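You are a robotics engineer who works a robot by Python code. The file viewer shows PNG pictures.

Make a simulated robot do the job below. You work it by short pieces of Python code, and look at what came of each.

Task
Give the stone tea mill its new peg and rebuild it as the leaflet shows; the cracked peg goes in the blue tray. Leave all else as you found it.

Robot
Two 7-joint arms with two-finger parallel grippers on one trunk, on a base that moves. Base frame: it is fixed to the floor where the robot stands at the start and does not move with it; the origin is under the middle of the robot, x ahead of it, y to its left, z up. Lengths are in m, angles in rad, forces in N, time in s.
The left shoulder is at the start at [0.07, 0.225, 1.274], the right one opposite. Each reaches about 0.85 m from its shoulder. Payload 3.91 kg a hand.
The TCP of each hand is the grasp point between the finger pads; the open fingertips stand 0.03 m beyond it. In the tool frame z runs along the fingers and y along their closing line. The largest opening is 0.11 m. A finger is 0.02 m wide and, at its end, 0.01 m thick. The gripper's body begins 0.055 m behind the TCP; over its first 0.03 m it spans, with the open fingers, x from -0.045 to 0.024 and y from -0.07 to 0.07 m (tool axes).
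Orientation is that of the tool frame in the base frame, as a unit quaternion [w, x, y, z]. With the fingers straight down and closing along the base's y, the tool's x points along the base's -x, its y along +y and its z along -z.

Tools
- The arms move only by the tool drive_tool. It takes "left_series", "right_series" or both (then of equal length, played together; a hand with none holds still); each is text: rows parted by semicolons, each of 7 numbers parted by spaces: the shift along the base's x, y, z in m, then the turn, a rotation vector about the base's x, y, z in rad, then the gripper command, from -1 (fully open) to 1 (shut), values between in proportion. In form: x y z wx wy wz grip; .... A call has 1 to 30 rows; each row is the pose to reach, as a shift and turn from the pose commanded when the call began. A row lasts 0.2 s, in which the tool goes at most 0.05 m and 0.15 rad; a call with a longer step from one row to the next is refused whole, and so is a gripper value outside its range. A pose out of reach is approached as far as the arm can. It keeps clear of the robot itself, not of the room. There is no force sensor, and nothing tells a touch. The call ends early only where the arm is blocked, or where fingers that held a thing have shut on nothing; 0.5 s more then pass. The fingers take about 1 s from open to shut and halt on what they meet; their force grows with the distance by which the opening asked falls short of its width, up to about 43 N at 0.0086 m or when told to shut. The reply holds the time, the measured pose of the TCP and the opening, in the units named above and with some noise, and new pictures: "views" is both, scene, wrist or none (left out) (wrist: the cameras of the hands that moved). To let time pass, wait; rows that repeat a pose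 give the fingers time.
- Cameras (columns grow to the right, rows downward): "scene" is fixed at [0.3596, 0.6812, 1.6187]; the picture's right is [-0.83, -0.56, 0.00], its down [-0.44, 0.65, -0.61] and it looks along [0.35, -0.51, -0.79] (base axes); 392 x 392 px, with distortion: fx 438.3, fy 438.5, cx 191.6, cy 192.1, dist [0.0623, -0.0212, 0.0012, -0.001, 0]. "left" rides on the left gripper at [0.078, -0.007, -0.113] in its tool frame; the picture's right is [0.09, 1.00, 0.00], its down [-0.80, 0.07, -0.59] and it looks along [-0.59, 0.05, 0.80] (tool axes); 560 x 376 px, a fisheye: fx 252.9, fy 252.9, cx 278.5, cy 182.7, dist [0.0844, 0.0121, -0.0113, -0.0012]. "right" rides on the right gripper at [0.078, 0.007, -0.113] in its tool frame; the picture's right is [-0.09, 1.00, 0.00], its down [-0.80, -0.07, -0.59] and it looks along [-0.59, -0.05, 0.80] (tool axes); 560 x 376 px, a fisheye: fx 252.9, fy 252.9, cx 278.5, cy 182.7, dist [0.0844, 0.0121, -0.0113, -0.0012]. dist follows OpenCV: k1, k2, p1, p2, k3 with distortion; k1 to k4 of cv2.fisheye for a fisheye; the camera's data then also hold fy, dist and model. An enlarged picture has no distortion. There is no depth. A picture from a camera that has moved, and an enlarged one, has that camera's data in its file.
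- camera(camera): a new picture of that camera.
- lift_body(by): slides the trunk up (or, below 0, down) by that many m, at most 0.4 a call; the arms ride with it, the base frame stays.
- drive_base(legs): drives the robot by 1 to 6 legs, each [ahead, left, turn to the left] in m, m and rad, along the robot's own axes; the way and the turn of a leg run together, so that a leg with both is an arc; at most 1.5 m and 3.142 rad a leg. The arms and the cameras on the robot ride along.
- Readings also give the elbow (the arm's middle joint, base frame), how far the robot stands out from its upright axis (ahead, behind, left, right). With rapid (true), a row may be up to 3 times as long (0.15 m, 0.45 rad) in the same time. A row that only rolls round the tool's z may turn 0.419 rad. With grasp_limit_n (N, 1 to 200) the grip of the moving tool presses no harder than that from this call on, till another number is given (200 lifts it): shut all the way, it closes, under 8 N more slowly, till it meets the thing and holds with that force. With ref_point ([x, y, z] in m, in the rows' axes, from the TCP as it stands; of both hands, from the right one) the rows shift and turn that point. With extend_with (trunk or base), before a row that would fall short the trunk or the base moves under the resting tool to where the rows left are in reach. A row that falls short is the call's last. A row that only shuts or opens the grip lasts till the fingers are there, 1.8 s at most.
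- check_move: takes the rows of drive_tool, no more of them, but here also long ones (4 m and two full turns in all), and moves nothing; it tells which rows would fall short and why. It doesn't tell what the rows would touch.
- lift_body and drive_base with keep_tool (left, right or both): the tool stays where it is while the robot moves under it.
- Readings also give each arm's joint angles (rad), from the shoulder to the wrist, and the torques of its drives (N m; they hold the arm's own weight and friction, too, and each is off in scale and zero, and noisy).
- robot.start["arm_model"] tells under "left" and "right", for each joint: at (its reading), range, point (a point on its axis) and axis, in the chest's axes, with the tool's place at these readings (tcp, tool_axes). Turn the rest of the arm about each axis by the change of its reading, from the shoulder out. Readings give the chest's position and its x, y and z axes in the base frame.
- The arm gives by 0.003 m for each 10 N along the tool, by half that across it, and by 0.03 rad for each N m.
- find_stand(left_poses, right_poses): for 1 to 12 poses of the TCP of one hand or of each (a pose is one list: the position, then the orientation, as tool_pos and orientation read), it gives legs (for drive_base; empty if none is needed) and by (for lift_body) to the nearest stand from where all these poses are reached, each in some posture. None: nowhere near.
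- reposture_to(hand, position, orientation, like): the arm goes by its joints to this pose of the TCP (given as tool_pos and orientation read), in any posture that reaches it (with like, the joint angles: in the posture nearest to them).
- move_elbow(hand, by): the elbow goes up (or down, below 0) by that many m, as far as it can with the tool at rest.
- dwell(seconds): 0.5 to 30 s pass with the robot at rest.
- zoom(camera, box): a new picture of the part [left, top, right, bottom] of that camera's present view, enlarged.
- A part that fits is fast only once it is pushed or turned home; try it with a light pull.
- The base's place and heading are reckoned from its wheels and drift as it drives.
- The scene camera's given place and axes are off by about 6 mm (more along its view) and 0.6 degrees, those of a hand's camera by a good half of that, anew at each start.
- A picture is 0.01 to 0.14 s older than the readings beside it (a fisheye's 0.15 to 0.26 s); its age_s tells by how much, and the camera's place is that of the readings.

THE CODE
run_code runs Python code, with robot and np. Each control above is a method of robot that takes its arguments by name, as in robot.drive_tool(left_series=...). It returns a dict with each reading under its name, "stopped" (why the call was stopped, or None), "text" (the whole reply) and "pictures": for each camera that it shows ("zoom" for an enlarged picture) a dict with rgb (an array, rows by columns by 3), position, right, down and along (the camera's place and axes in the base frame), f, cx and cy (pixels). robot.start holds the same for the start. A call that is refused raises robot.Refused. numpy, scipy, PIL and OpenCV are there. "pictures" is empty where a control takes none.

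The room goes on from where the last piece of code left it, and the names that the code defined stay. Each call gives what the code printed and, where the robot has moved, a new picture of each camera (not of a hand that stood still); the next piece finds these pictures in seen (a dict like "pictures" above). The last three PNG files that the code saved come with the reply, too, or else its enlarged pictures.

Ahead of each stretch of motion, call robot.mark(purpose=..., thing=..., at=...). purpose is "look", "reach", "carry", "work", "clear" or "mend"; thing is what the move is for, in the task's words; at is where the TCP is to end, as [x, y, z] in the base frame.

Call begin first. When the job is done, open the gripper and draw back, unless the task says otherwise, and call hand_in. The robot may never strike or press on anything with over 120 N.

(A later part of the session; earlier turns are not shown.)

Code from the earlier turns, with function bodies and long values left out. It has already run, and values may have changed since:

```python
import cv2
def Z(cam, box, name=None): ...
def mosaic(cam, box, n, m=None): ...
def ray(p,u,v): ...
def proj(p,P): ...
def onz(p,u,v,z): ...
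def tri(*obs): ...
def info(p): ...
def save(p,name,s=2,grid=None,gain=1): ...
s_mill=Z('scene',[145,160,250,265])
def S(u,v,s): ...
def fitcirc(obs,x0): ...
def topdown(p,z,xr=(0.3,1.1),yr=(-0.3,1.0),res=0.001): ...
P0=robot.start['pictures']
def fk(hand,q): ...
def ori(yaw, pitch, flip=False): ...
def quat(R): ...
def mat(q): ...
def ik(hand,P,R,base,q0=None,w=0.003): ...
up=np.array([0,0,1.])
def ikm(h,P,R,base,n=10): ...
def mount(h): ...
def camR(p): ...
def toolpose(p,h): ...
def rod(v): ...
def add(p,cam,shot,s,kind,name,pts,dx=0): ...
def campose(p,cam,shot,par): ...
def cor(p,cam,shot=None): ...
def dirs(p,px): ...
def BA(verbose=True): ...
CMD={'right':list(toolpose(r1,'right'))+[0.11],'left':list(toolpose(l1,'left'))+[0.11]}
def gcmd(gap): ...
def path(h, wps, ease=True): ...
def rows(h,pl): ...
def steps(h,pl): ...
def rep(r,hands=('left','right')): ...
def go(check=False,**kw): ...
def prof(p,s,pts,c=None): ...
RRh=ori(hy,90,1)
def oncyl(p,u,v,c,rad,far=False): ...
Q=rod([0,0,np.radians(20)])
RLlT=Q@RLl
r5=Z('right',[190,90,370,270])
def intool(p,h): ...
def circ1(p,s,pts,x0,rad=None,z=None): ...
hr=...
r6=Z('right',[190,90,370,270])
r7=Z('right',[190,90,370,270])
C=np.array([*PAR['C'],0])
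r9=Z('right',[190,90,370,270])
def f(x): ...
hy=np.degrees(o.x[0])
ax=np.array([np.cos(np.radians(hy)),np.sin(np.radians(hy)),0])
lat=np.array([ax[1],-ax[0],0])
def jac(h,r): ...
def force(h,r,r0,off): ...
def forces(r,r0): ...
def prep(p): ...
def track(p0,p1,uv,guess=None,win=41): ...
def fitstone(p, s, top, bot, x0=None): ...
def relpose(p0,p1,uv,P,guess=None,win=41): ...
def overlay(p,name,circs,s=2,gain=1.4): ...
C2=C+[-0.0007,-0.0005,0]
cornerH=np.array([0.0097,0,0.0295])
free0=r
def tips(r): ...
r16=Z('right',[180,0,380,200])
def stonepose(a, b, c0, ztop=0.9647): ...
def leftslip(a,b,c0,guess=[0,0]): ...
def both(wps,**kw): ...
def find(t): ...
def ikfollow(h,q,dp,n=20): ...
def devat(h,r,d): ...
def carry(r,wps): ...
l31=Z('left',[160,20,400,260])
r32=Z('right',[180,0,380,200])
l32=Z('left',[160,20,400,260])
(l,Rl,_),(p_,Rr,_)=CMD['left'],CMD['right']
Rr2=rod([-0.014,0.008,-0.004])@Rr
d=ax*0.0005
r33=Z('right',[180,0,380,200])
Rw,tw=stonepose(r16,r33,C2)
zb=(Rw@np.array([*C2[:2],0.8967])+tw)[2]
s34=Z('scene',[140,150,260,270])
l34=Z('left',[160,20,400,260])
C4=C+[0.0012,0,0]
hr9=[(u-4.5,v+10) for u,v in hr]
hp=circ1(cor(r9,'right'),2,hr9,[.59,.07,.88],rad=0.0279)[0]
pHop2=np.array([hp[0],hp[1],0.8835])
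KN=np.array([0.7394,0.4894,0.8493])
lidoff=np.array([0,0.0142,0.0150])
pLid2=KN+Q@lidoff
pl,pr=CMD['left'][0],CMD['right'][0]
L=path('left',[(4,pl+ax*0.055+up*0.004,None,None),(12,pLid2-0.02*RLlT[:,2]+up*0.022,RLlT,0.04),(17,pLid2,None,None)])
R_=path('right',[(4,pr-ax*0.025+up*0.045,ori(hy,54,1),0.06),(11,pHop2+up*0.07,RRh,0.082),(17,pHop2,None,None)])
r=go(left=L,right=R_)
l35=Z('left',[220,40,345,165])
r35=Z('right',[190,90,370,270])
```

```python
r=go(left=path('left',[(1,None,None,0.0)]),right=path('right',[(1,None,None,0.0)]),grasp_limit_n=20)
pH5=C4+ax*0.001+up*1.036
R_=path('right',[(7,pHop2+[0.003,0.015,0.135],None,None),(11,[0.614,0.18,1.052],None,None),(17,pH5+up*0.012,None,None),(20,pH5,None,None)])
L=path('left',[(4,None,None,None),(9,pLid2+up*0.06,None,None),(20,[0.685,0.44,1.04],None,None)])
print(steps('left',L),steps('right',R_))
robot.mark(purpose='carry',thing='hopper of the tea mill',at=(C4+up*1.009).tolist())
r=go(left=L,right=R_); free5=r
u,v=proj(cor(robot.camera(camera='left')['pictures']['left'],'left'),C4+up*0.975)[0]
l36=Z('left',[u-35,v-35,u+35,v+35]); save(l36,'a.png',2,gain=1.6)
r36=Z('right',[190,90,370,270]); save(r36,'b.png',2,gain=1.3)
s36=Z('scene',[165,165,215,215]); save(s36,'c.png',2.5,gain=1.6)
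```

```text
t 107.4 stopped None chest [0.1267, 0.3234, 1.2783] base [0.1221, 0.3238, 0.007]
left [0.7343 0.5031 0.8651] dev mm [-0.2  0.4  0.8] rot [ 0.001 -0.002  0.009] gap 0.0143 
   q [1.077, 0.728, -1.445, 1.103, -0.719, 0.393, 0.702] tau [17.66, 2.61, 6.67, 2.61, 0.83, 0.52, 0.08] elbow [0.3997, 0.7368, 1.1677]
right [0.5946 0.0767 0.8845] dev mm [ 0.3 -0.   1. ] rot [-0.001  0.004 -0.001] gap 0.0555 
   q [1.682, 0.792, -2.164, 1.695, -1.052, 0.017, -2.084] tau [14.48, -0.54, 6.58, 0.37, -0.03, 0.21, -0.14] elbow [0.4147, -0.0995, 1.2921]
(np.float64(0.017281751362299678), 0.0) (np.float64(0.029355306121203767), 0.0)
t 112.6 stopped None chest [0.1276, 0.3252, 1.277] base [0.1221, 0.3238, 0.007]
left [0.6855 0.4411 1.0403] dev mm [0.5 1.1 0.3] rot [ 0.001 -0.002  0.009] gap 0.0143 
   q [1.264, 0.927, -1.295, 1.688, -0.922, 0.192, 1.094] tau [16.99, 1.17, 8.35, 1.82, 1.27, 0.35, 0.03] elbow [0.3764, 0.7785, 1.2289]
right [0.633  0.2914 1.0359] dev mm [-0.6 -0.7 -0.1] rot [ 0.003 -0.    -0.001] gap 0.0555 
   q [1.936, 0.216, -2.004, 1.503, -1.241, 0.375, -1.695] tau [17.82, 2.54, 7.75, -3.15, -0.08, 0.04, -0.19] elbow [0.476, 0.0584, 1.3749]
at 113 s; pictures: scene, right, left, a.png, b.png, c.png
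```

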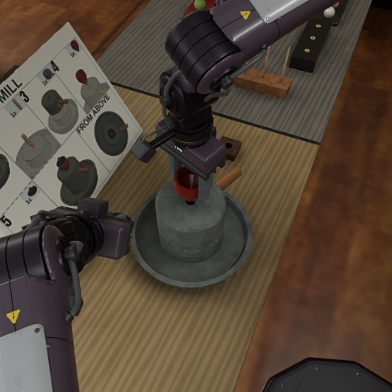

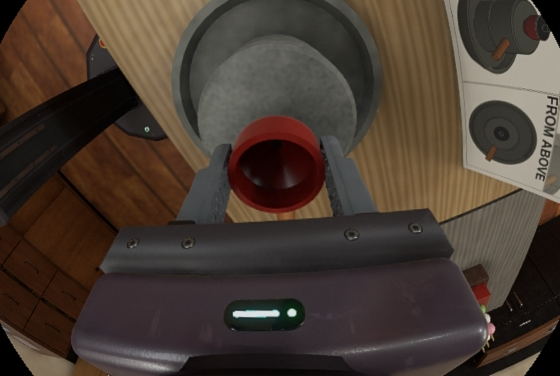

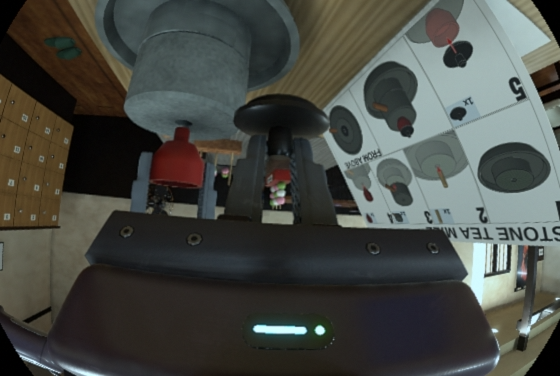

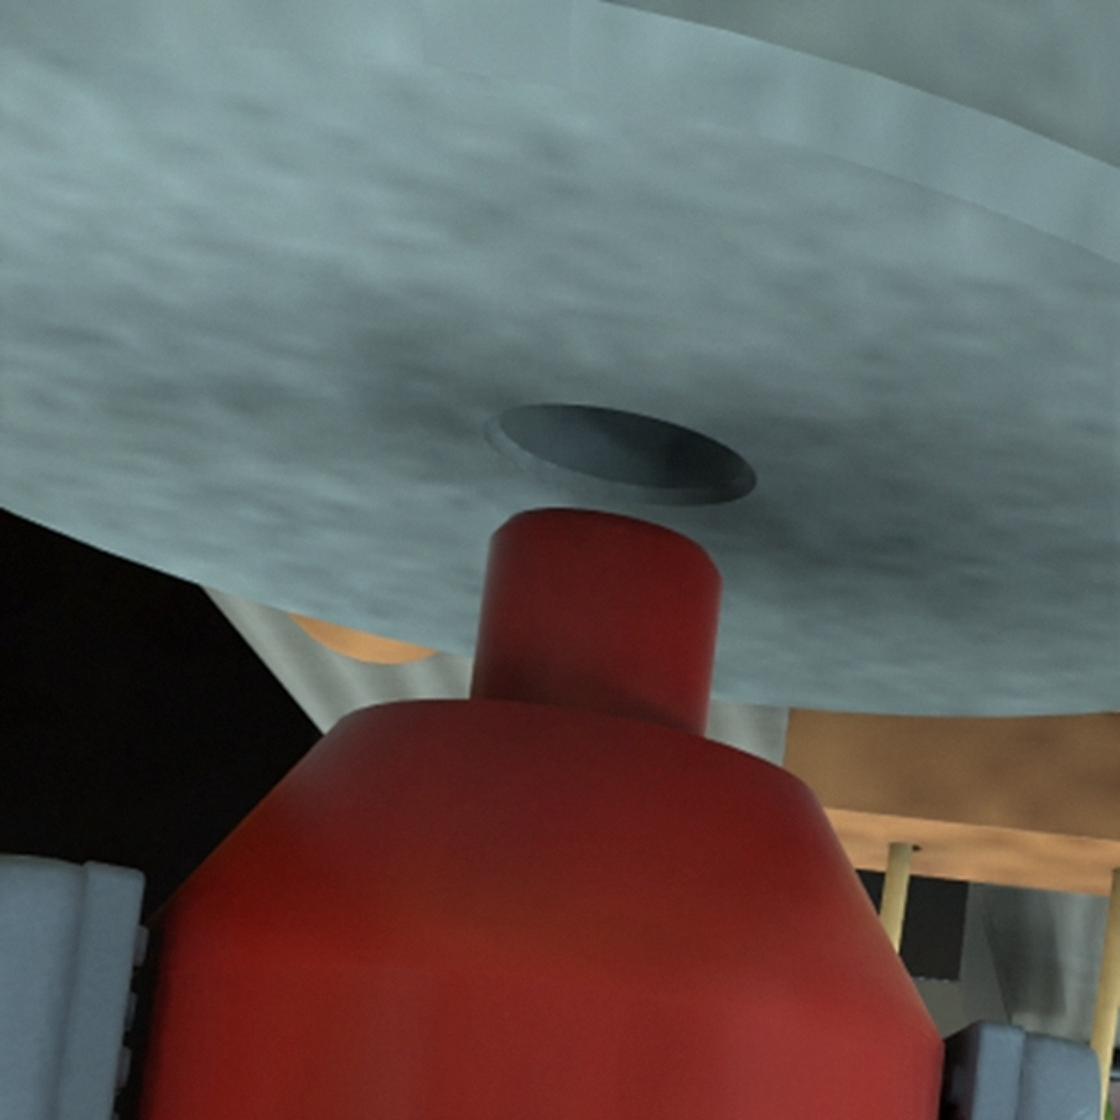

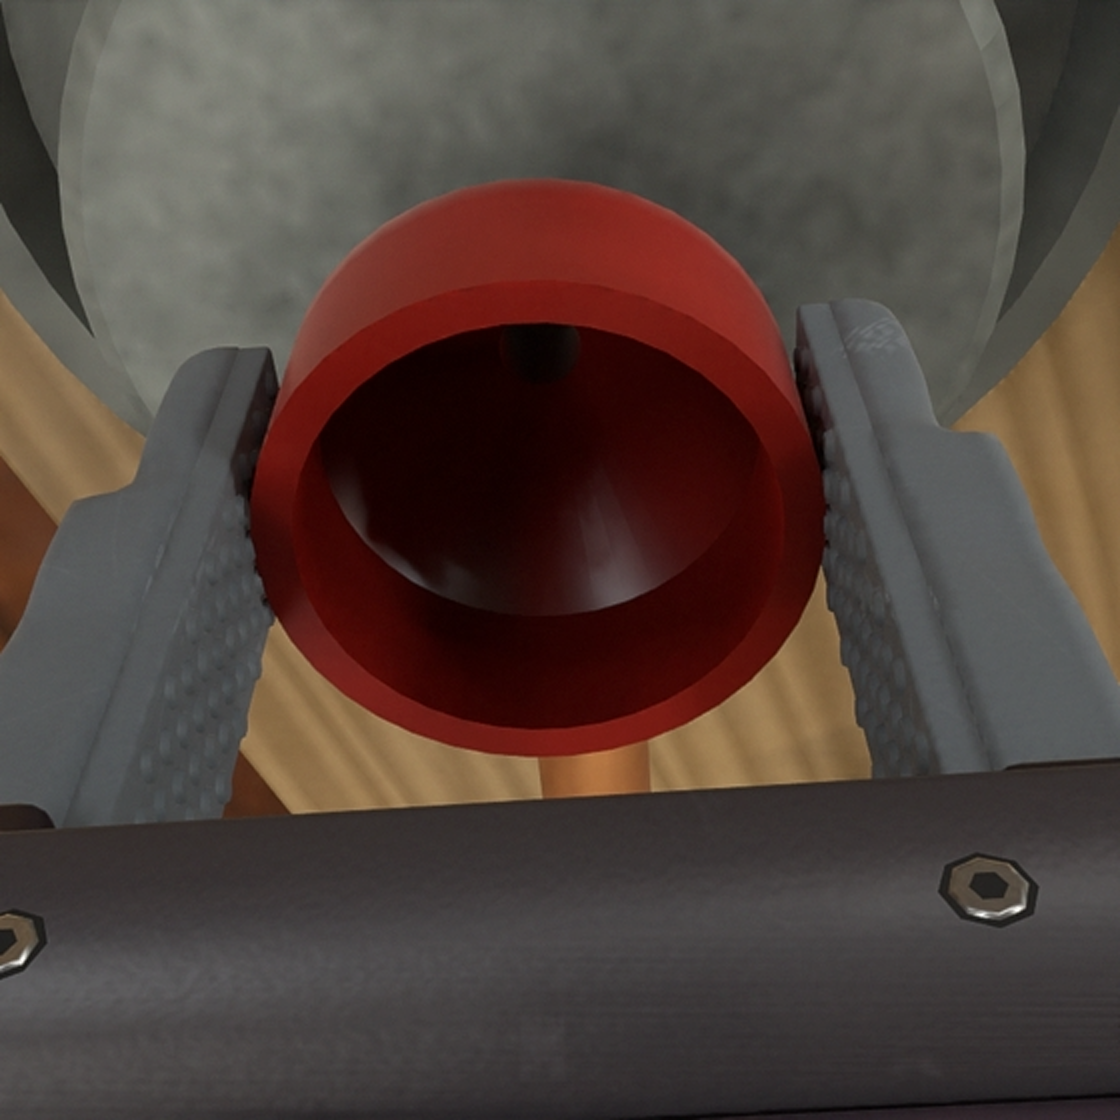

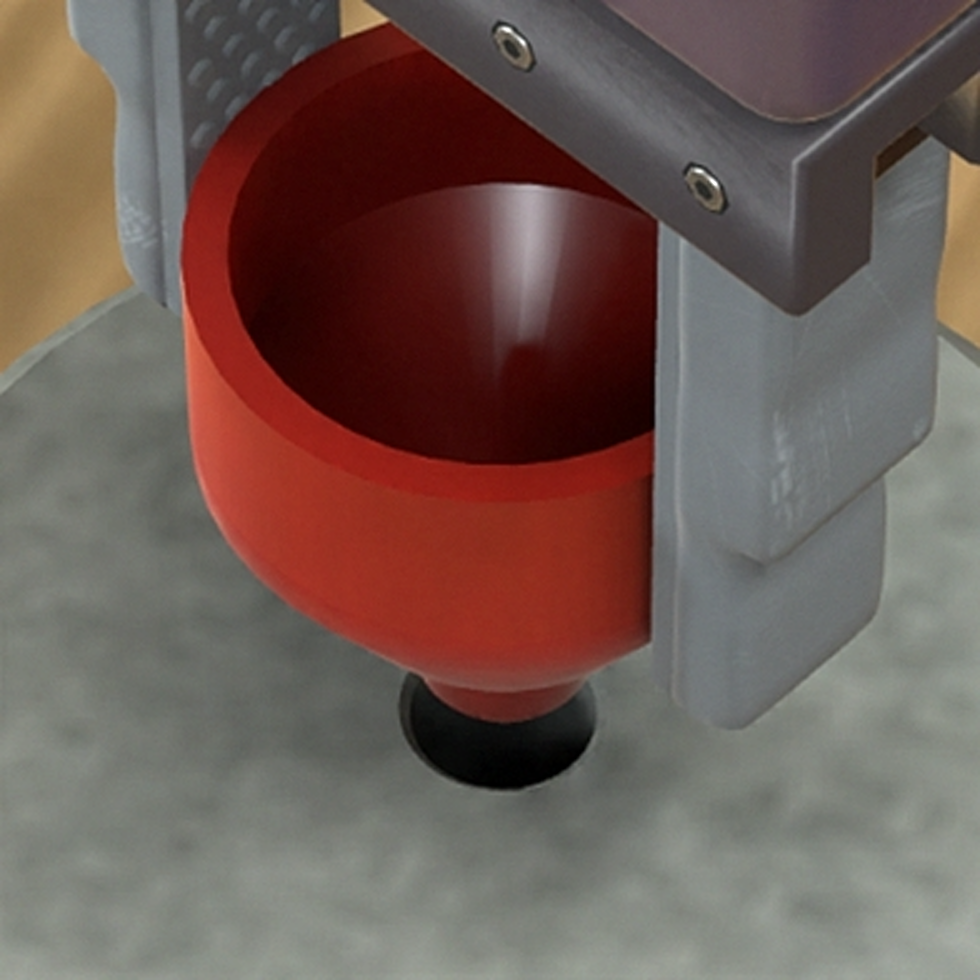

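```python
p_=CMD['right'][0]+[0.0004,0.0005,0]
robot.mark(purpose='work',thing='hopper of the tea mill',at=[p_[0],p_[1],1.010])
r=go(right=path('right',[(2,p_-up*0.004,None,None),(9,[p_[0],p_[1],1.0055],None,None)])); print(force('right',r,free5,[0,0,.06]))
l37=Z('left',[u-45,v-35,u+45,v+55]); save(l37,'a.png',2,gain=1.6)
r37=Z('right',[190,90,370,270]); save(r37,'b.png',2,gain=1.3)
s37=Z('scene',[150,160,235,245]); save(s37,'c.png',2.5,gain=1.5)
```

```text
t 114.8 stopped None chest [0.1244, 0.3255, 1.2773] base [0.1221, 0.3238, 0.007]
right [0.6339 0.2913 1.0088] dev mm [-0.1 -1.3  3.3] rot [ 0.003 -0.    -0.001] gap 0.0555 
   q [1.883, 0.202, -2.026, 1.482, -1.204, 0.337, -1.696] tau [13.31, 0.9, 5.22, -2.54, 0.69, -0.45, -0.14] elbow [0.4796, 0.0576, 1.361]
[  2.1   2.4 -12.6]
at 115 s; pictures: scene, right, a.png, b.png, c.png
```

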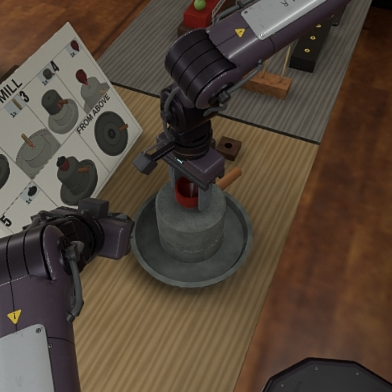

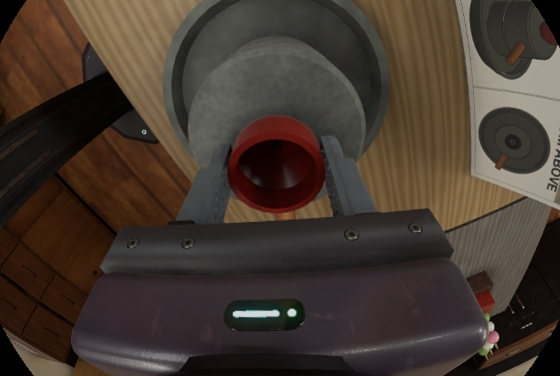

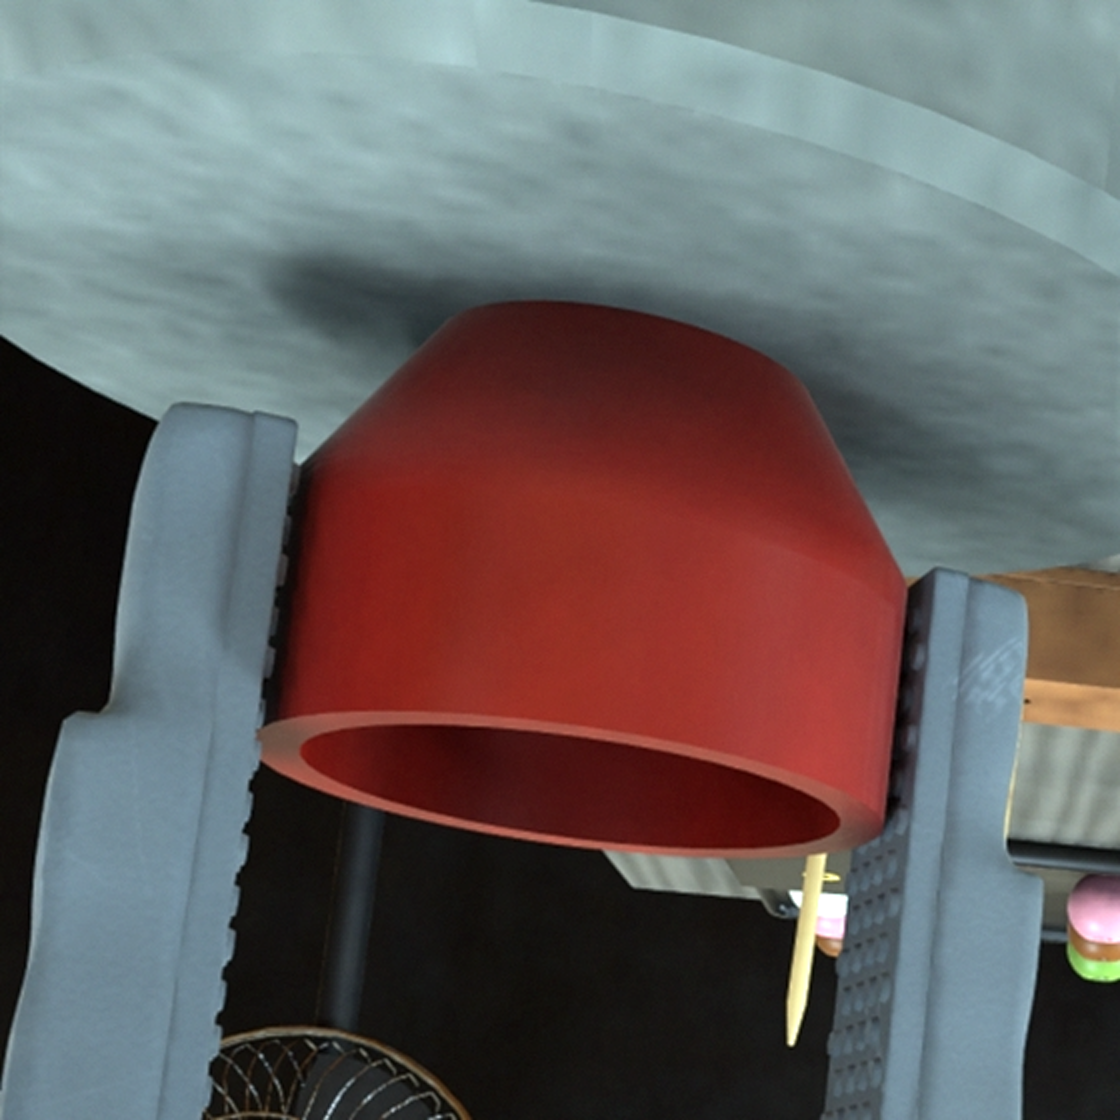

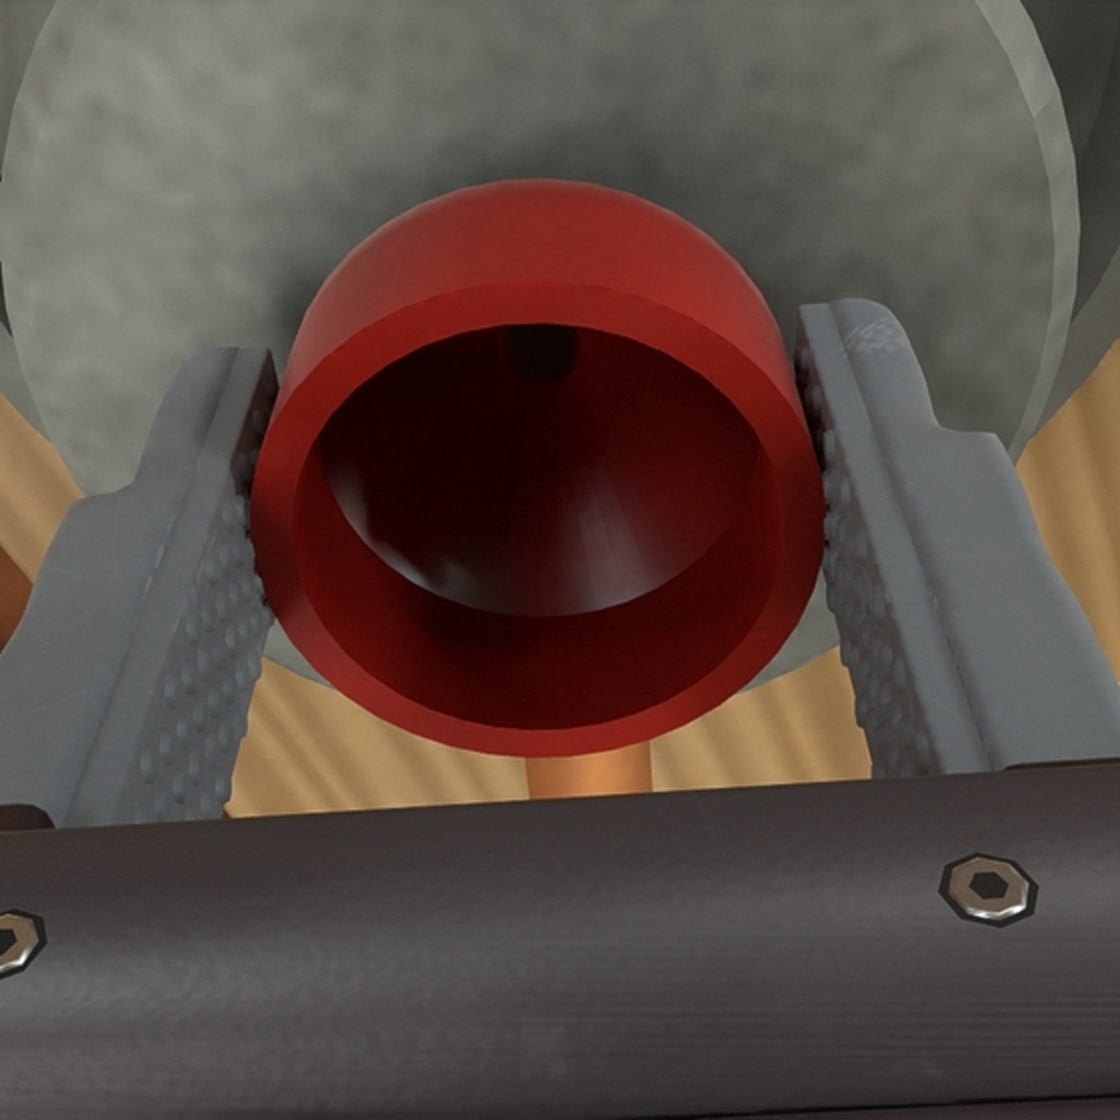

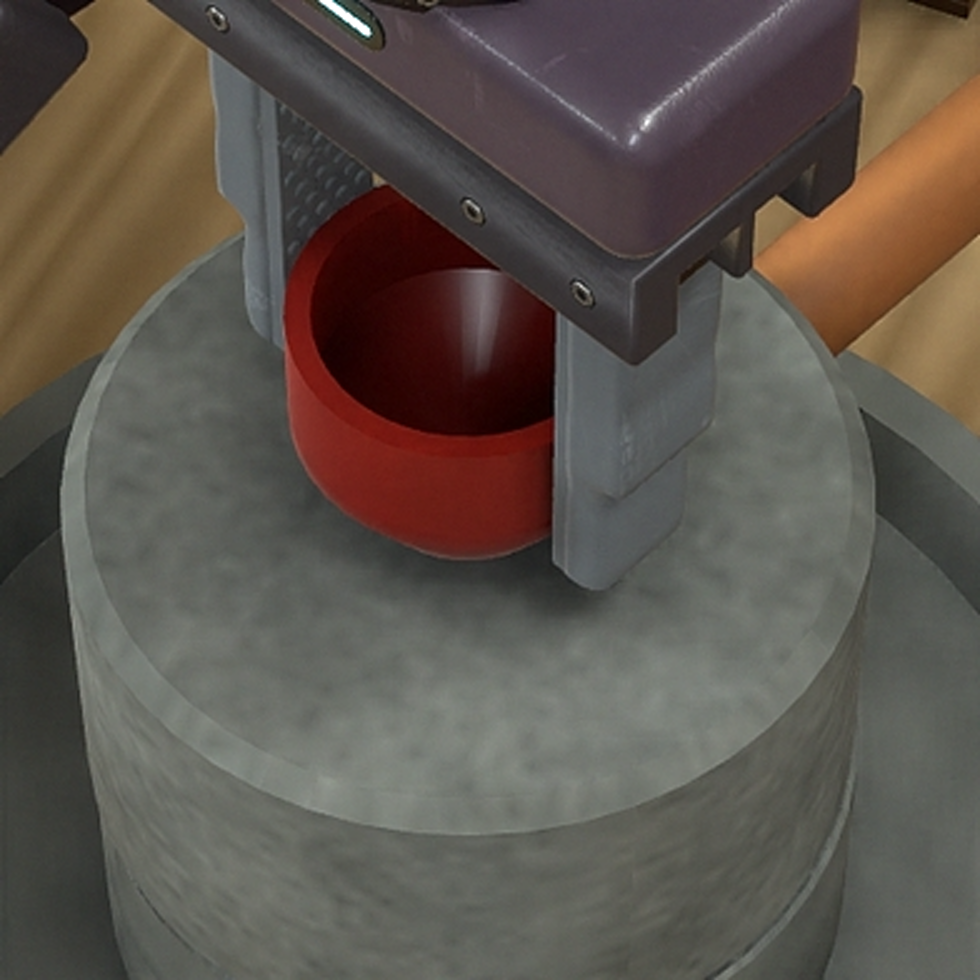

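```python
def shift(a,b,box):
    x0,y0,x1,y1=box; f=lambda p:cv2.GaussianBlur(p['rgb'][y0:y1,x0:x1,0].astype(np.float32),(0,0),1.0)
    W=np.eye(2,3,dtype=np.float32); cc_,W=cv2.findTransformECC(f(a),f(b),W,cv2.MOTION_TRANSLATION,(3,100,1e-6)); return W[:,2].round(2),round(cc_,3)
for nm,b in[('hopper',(200,120,340,190)),('hopper rim',(180,310,260,365)),('stone L',(30,5,170,90)),('stone R',(400,5,535,100))]: print(nm,shift(r5,r6,b),shift(r6,r7,b) if 'hop' in nm else '')
```

```text
hopper (array([-1.86,  0.37], dtype=float32), 0.999) (array([-0.52,  0.12], dtype=float32), 0.991)
hopper rim (array([0.05, 1.07], dtype=float32), 0.97) (array([2.17, 0.71], dtype=float32), 0.992)
stone L (array([0.28, 2.67], dtype=float32), 0.807) 
stone R (array([-3.94,  0.46], dtype=float32), 0.994)
at 115 s; pictures: none, as the robot has not moved
```

```python
uv=np.array([(u_,v_) for u_ in range(60,500,20) for v_ in range(22,50,8)],float)
a,ok=track(r5,r6,uv); print('stone',np.median((a-uv)[ok],0),np.std((a-uv)[ok],0),ok.sum())
def redge(p):
    im=p['rgb'].astype(float); m=np.clip((im[...,0]-im[...,1])/(im[...,0]+im[...,1]+1),0,0.4)/0.4
    w=m[84:112,170:380]; return (w*np.arange(170,380)).sum()/w.sum(), w.sum()
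print([redge(p) for p in(r5,r6,r7)])
```

```text
stone [-3.2458  0.4483] [0.4234 0.224 ] 88
[(np.float64(271.2208865428613), np.float64(3783.9319863351666)), (np.float64(269.9778501747092), np.float64(3792.2335503476816)), (np.float64(269.7516428049333), np.float64(3744.3193492485348))]
at 115 s; pictures: none, as the robot has not moved
```

```python
p_=CMD['right'][0]
pEndR=np.array([0.57,0.13,1.11])
robot.mark(purpose='clear',thing='hopper of the tea mill',at=pEndR.tolist())
r=go(right=path('right',[(1,p_+up*0.0025,None,None),(2,None,None,0.085)]))
pL6=C4+np.array([-0.005,0.0138,1.0444])
R_=path('right',[(5,p_+up*0.06,None,None),(14,pEndR,None,0.11),(16,None,None,None)])
L=path('left',[(4,None,None,None),(13,pL6+up*0.022+[0.001,0.003,0],None,None),(16,pL6+up*0.012,None,None)])
L=[(np.array([p[0],p[1],max(p[2],min(1.04+0.004*(i+1),1.066)) if i<13 else p[2]]),R,g) for i,(p,R,g) in enumerate(L)]
print(steps('left',L),steps('right',R_))
robot.mark(purpose='carry',thing='lid of the tea mill',at=pL6.tolist())
r=go(left=L,right=R_); free6=r
l38=Z('left',[220,40,345,165]); save(l38,'a.png',2,gain=1.6)
s38=Z('scene',[160,160,220,220]); save(s38,'b.png',2.5,gain=1.6)
```

```text
t 115.9 stopped None chest [0.127, 0.3263, 1.2764] base [0.1222, 0.3239, 0.007]
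right [0.6345 0.2933 1.0076] dev mm [ 0.5  0.7 -0.4] rot [ 0.     0.003 -0.001] gap 0.0845 
   q [1.883, 0.206, -2.026, 1.491, -1.204, 0.332, -1.691] tau [18.13, 2.39, 7.68, -2.22, -0.11, -0.01, -0.16] elbow [0.4785, 0.056, 1.3618]
(np.float64(0.023357297713181863), 0.0) (np.float64(0.029544087657007993), 0.0)
t 120.2 stopped None chest [0.1269, 0.3233, 1.2783] base [0.1221, 0.3238, 0.007]
left [0.6279 0.3033 1.0565] dev mm [-0.5 -1.6  0.1] rot [ 0.001 -0.002  0.009] gap 0.0143 
   q [1.279, 0.702, -1.318, 1.868, -0.908, -0.094, 1.381] tau [15.88, 0.11, 8.2, 2.24, 1.37, 0.24, 0.04] elbow [0.4242, 0.7297, 1.2141]
right [0.5701 0.1303 1.1092] dev mm [ 0.1  0.3 -0.8] rot [ 0.003  0.003 -0.001] gap 0.1078 
   q [2.293, 0.737, -2.145, 1.972, -1.316, 0.45, -1.826] tau [12.64, -1.88, 7.0, -3.87, -0.04, 0.1, -0.14] elbow [0.3773, -0.09, 1.4235]
at 120 s; pictures: scene, right, left, a.png, b.png
```

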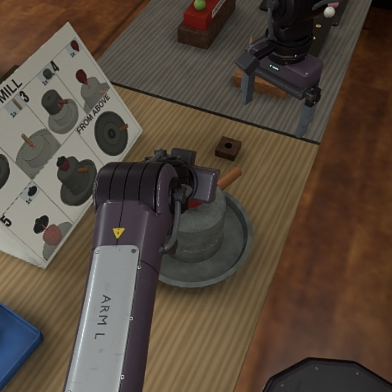

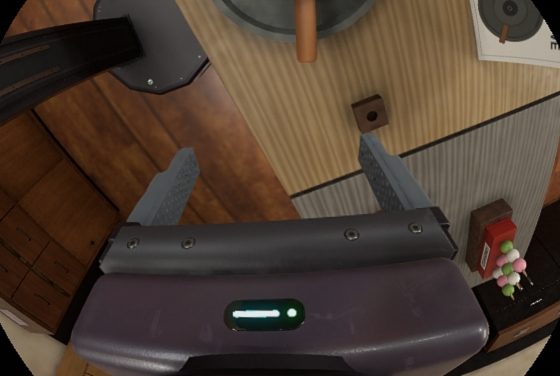

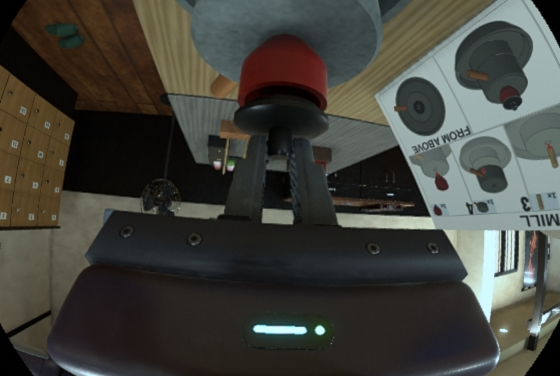

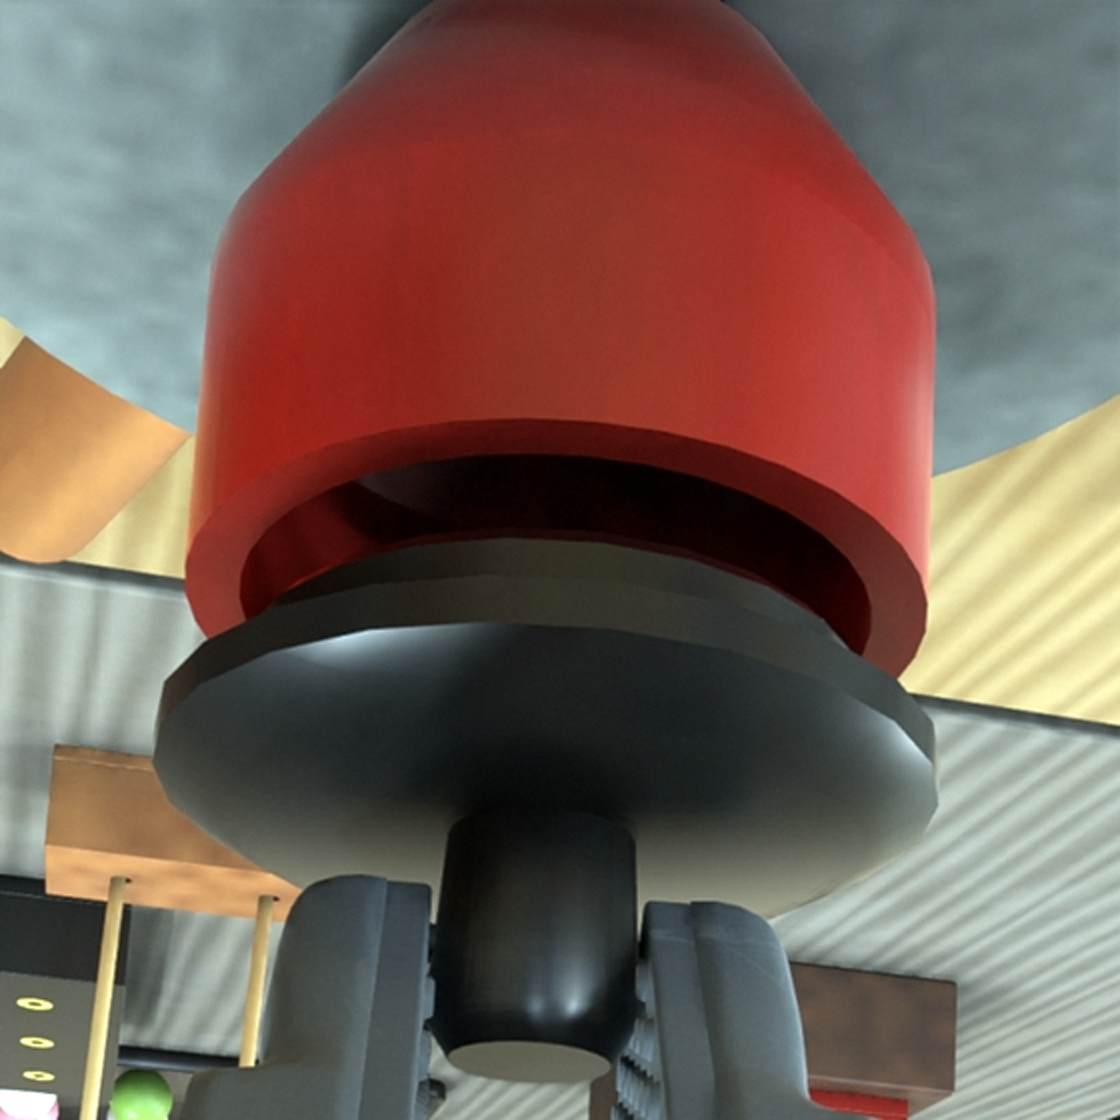

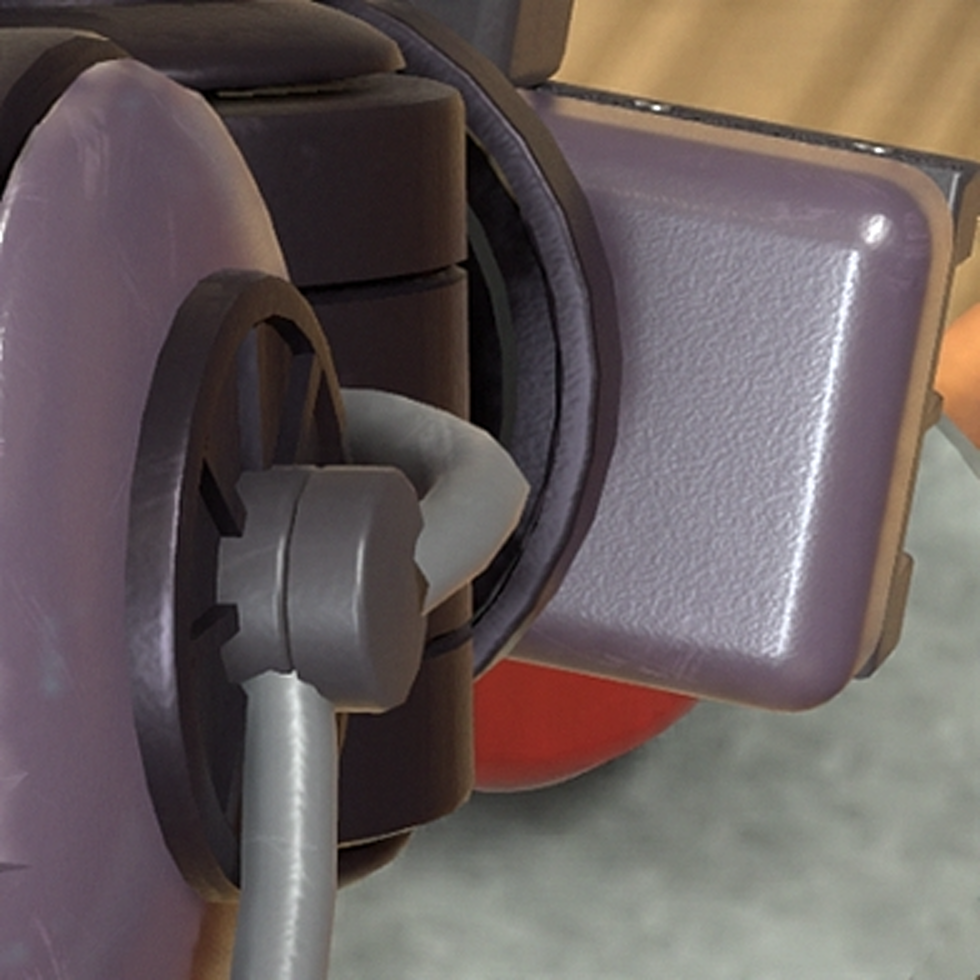

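```python
r=go(left=path('left',[(6,pL6-up*0.003-RLlT[:,1]*0.0003,None,None)])); print(force('left',r,free6,[0,0,.03]))
l39=Z('left',[220,40,345,165]); save(l39,'a.png',2,gain=1.6)
```

```text
t 121.6 stopped None chest [0.1273, 0.3252, 1.2778] base [0.1221, 0.3238, 0.007]
left [0.6283 0.3038 1.0443] dev mm [ 0.1 -1.   2.9] rot [-0.003 -0.005  0.008] gap 0.0143 
   q [1.253, 0.702, -1.328, 1.857, -0.878, -0.103, 1.349] tau [14.2, 0.62, 5.72, 1.44, 0.42, 0.0, 0.01] elbow [0.4212, 0.7261, 1.2075]
[ 0.5  0.1 -5. ]
at 122 s; pictures: scene, left, a.png
```

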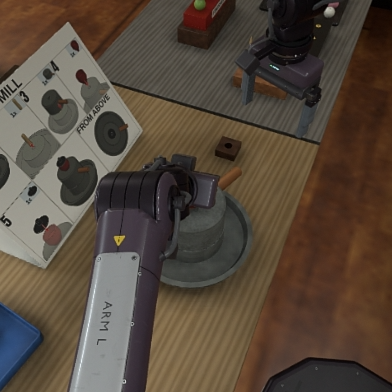

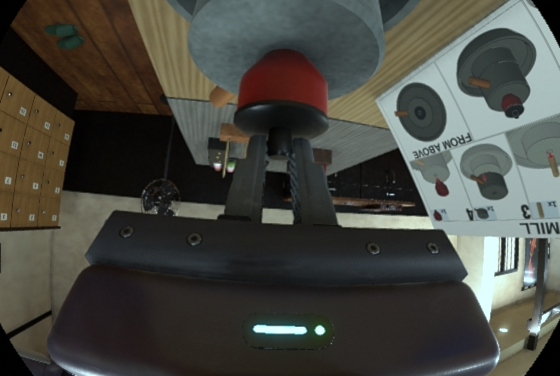

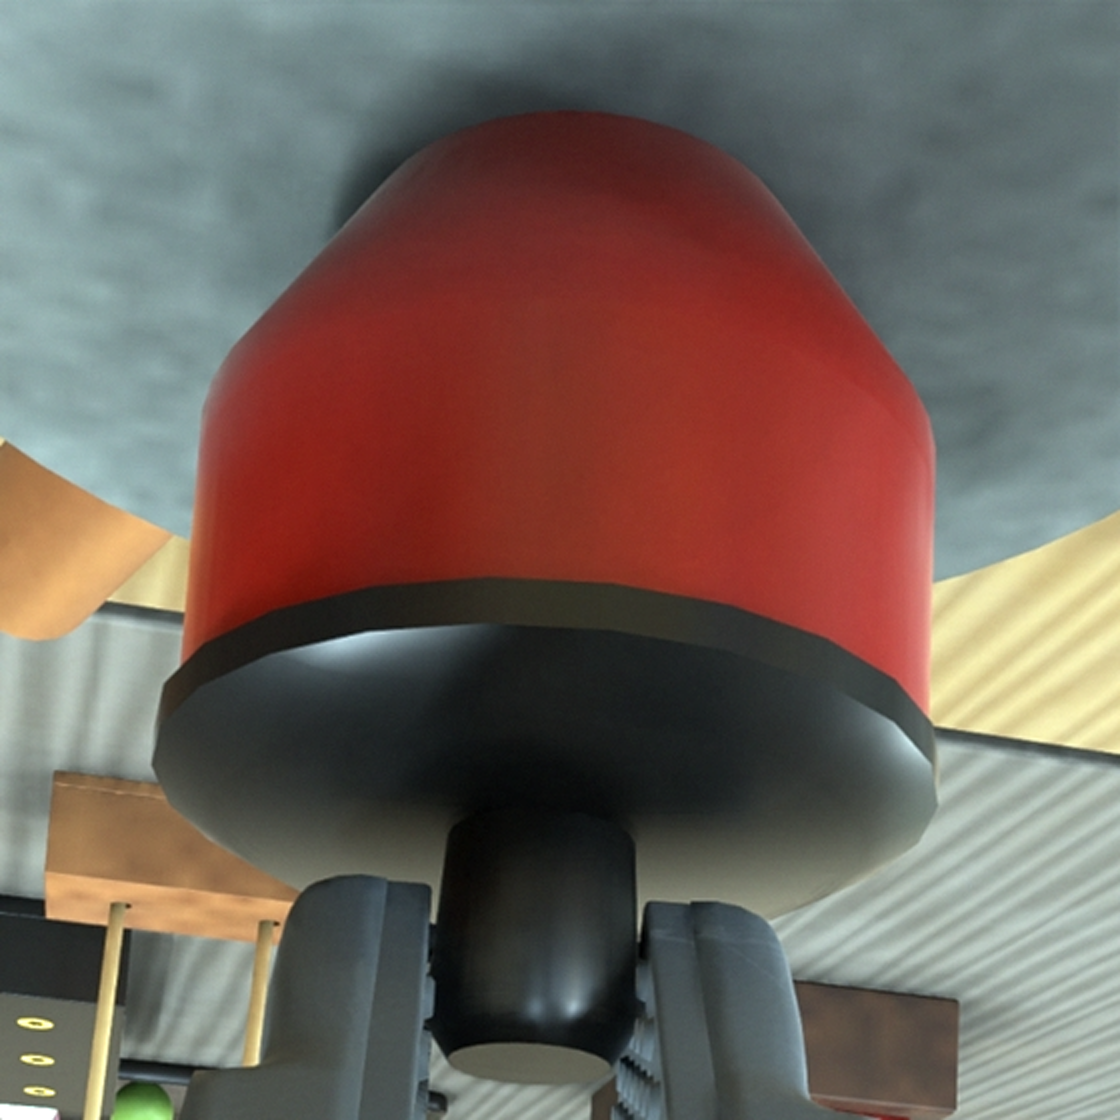

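```python
p_=CMD['left'][0]; pEndL=np.array([0.56,0.62,1.12])
robot.mark(purpose='clear',thing='lid of the tea mill',at=pEndL.tolist())
r=go(left=path('left',[(2,p_+up*0.003,None,None),(3,None,None,0.05)]))
r=go(left=path('left',[(4,p_-RLlT[:,2]*0.05,None,0.07),(14,pEndL,ori(-55,45),0.11)]))
sf=Z('scene',[145,160,250,265]); save(np.hstack([s_mill['rgb'],sf['rgb']]),'a.png',2,gain=1.5)
Pf=robot.camera(camera='scene')['pictures']['scene']; save(np.hstack([P0['scene']['rgb'],Pf['rgb']]),'b.png',2)
lc=robot.camera(camera='left')['pictures']['left']; u,v=proj(cor(lc,'left'),C+up*0.93)[0]
lz=Z('left',[u-65,v-65,u+65,v+65]); save(lz['rgb'][::-1,::-1],'c.png',2,gain=1.5)
```

```text
t 122.9 stopped None chest [0.126, 0.3255, 1.2782] base [0.1221, 0.3238, 0.007]
left [0.6286 0.3042 1.0445] dev mm [ 0.4 -0.6  0.1] rot [-0.003 -0.005  0.008] gap 0.0507 
   q [1.253, 0.703, -1.326, 1.861, -0.881, -0.101, 1.351] tau [16.8, 0.13, 8.0, 2.07, 1.33, 0.22, 0.02] elbow [0.4212, 0.7261, 1.2075]
t 126.9 stopped None chest [0.1264, 0.3255, 1.2761] base [0.1221, 0.3238, 0.007]
left [0.5602 0.62   1.1191] dev mm [ 0.2  0.  -0.9] rot [ 0.001 -0.006  0.006] gap 0.1096 
   q [1.222, 1.728, -1.134, 2.162, -0.871, 0.424, 1.255] tau [7.27, 2.88, 7.44, -0.09, 1.28, 0.2, 0.08] elbow [0.1635, 0.8471, 1.2956]
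at 127 s; pictures: scene, left, a.png, b.png, c.png
```

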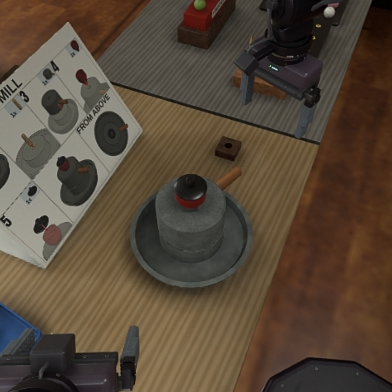

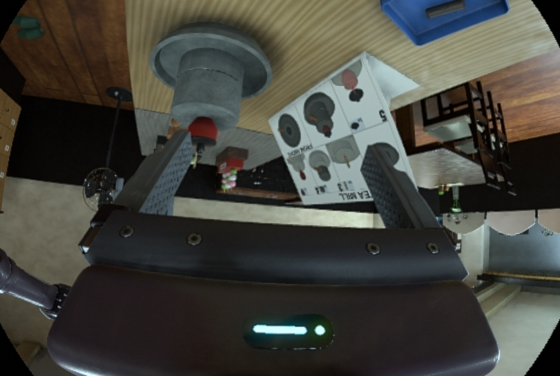

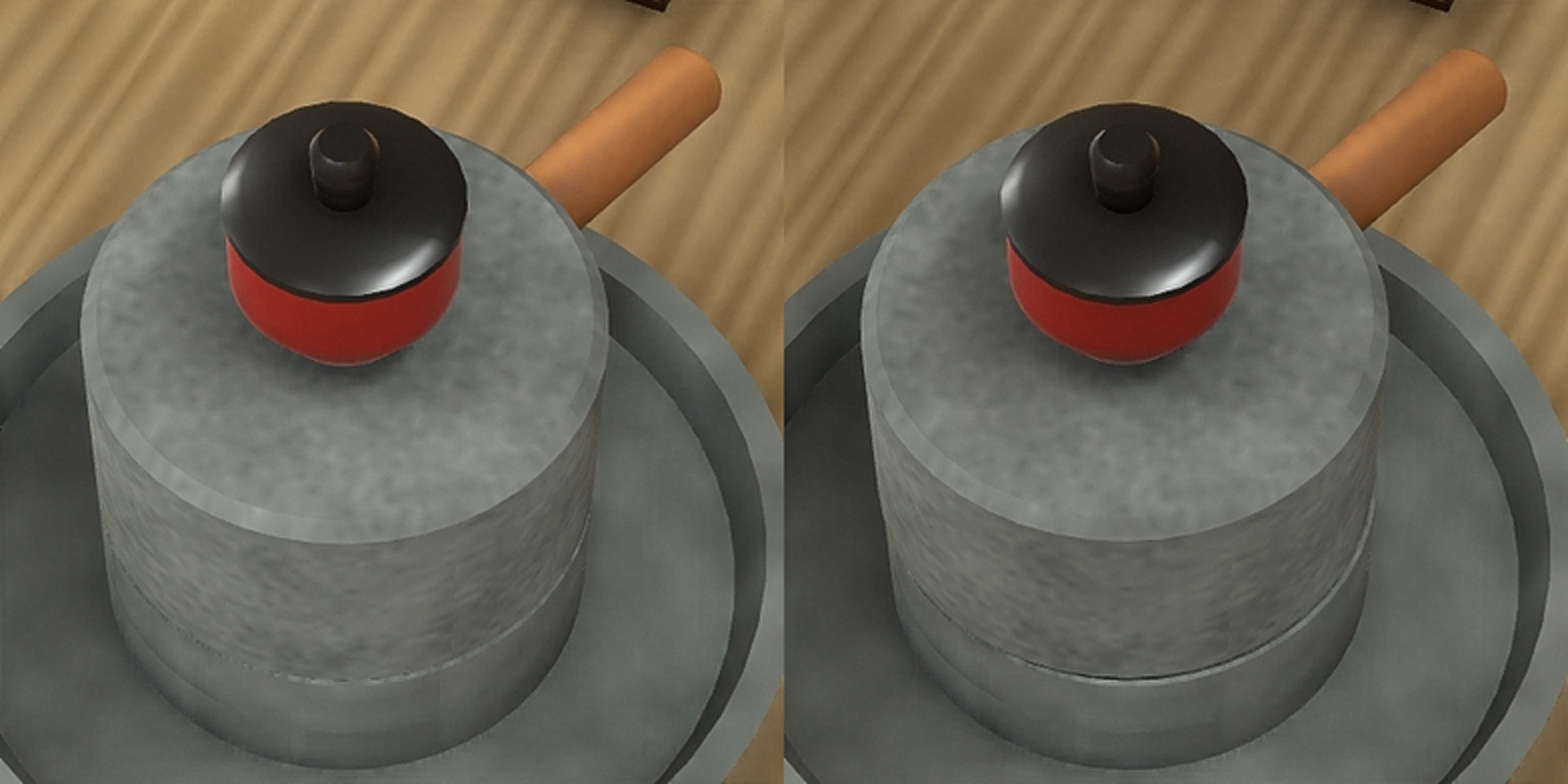

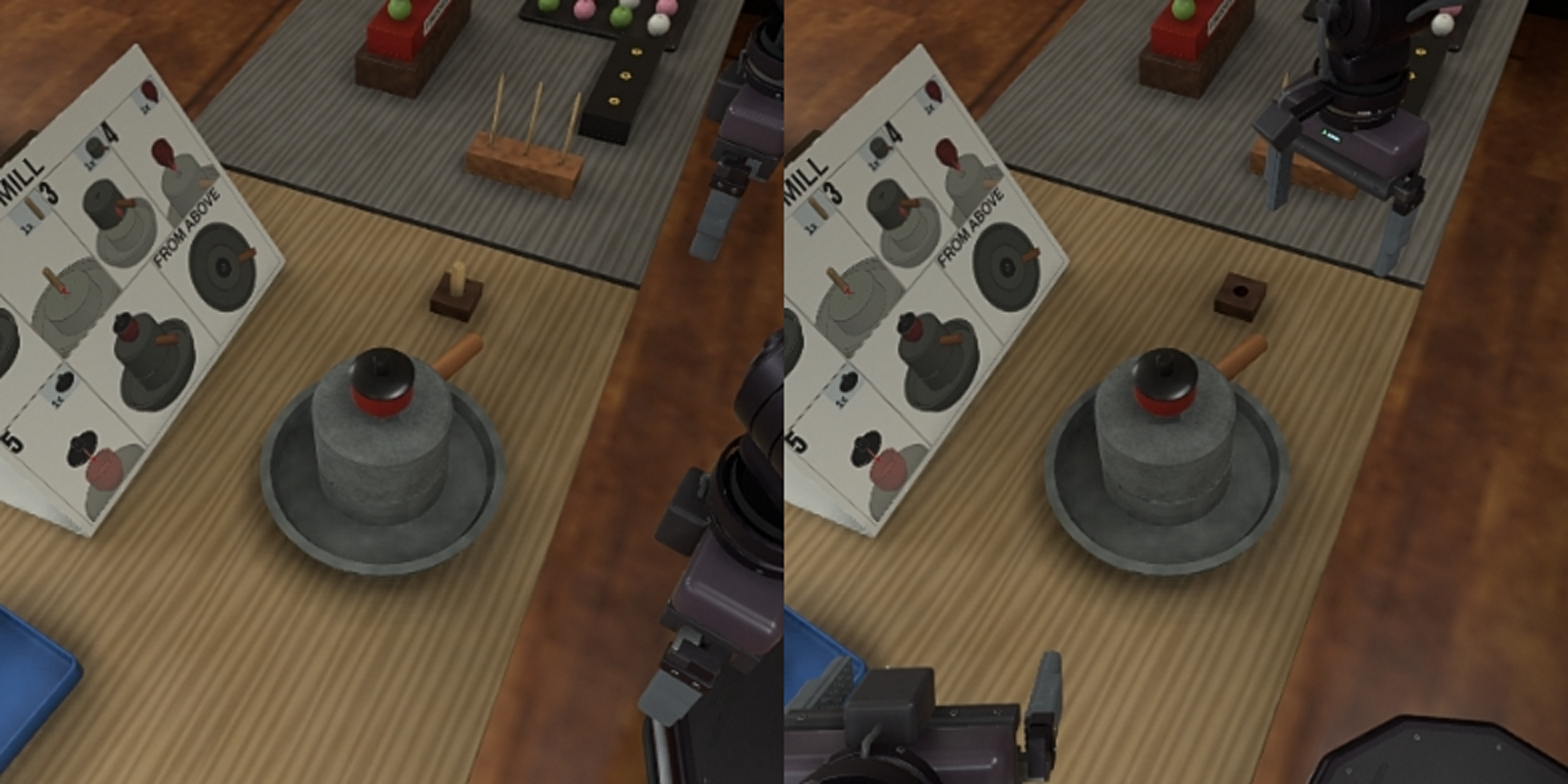

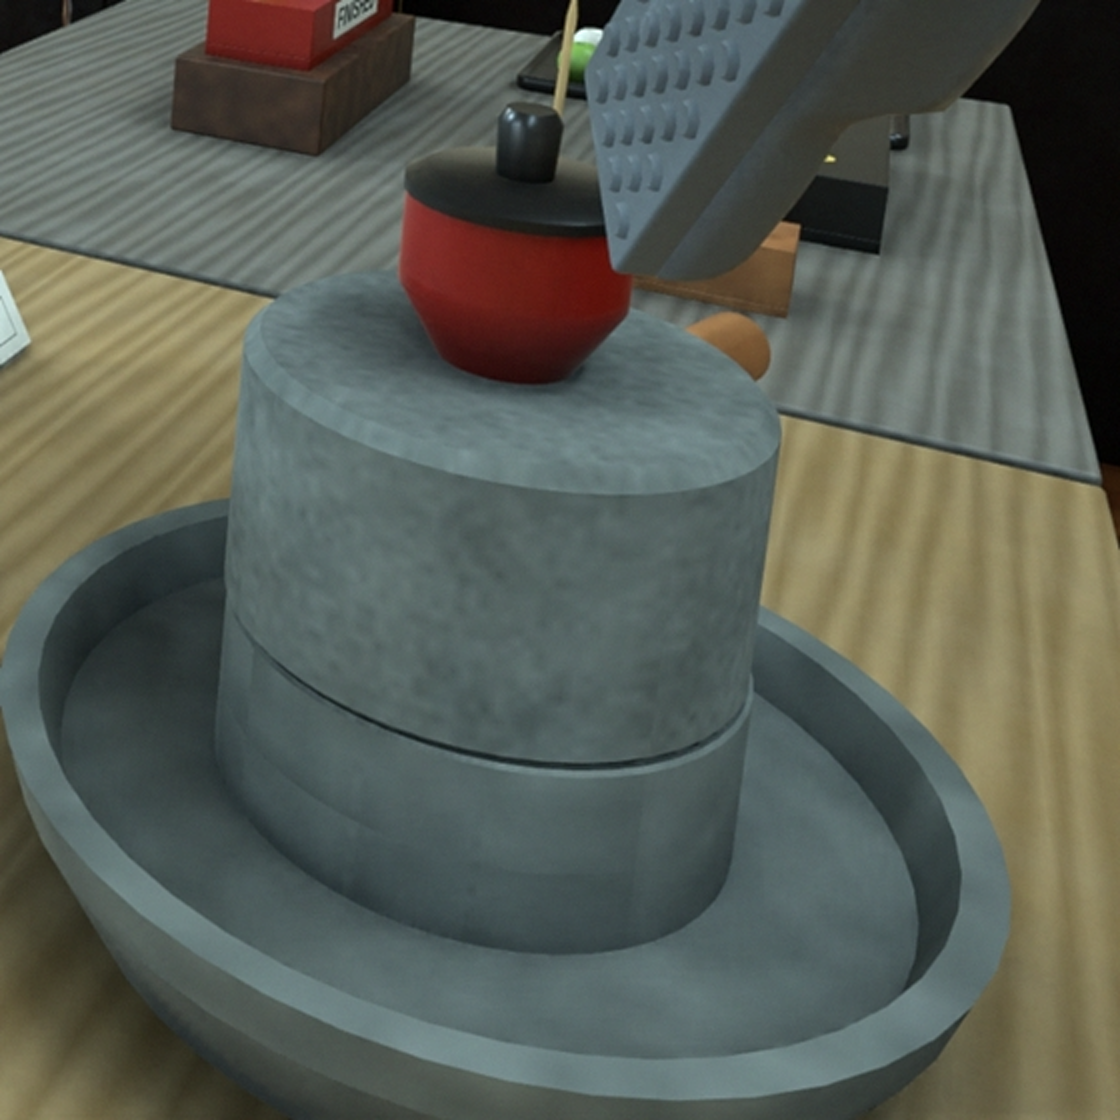

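Request:
hand_in()

```text
Handed in.
```

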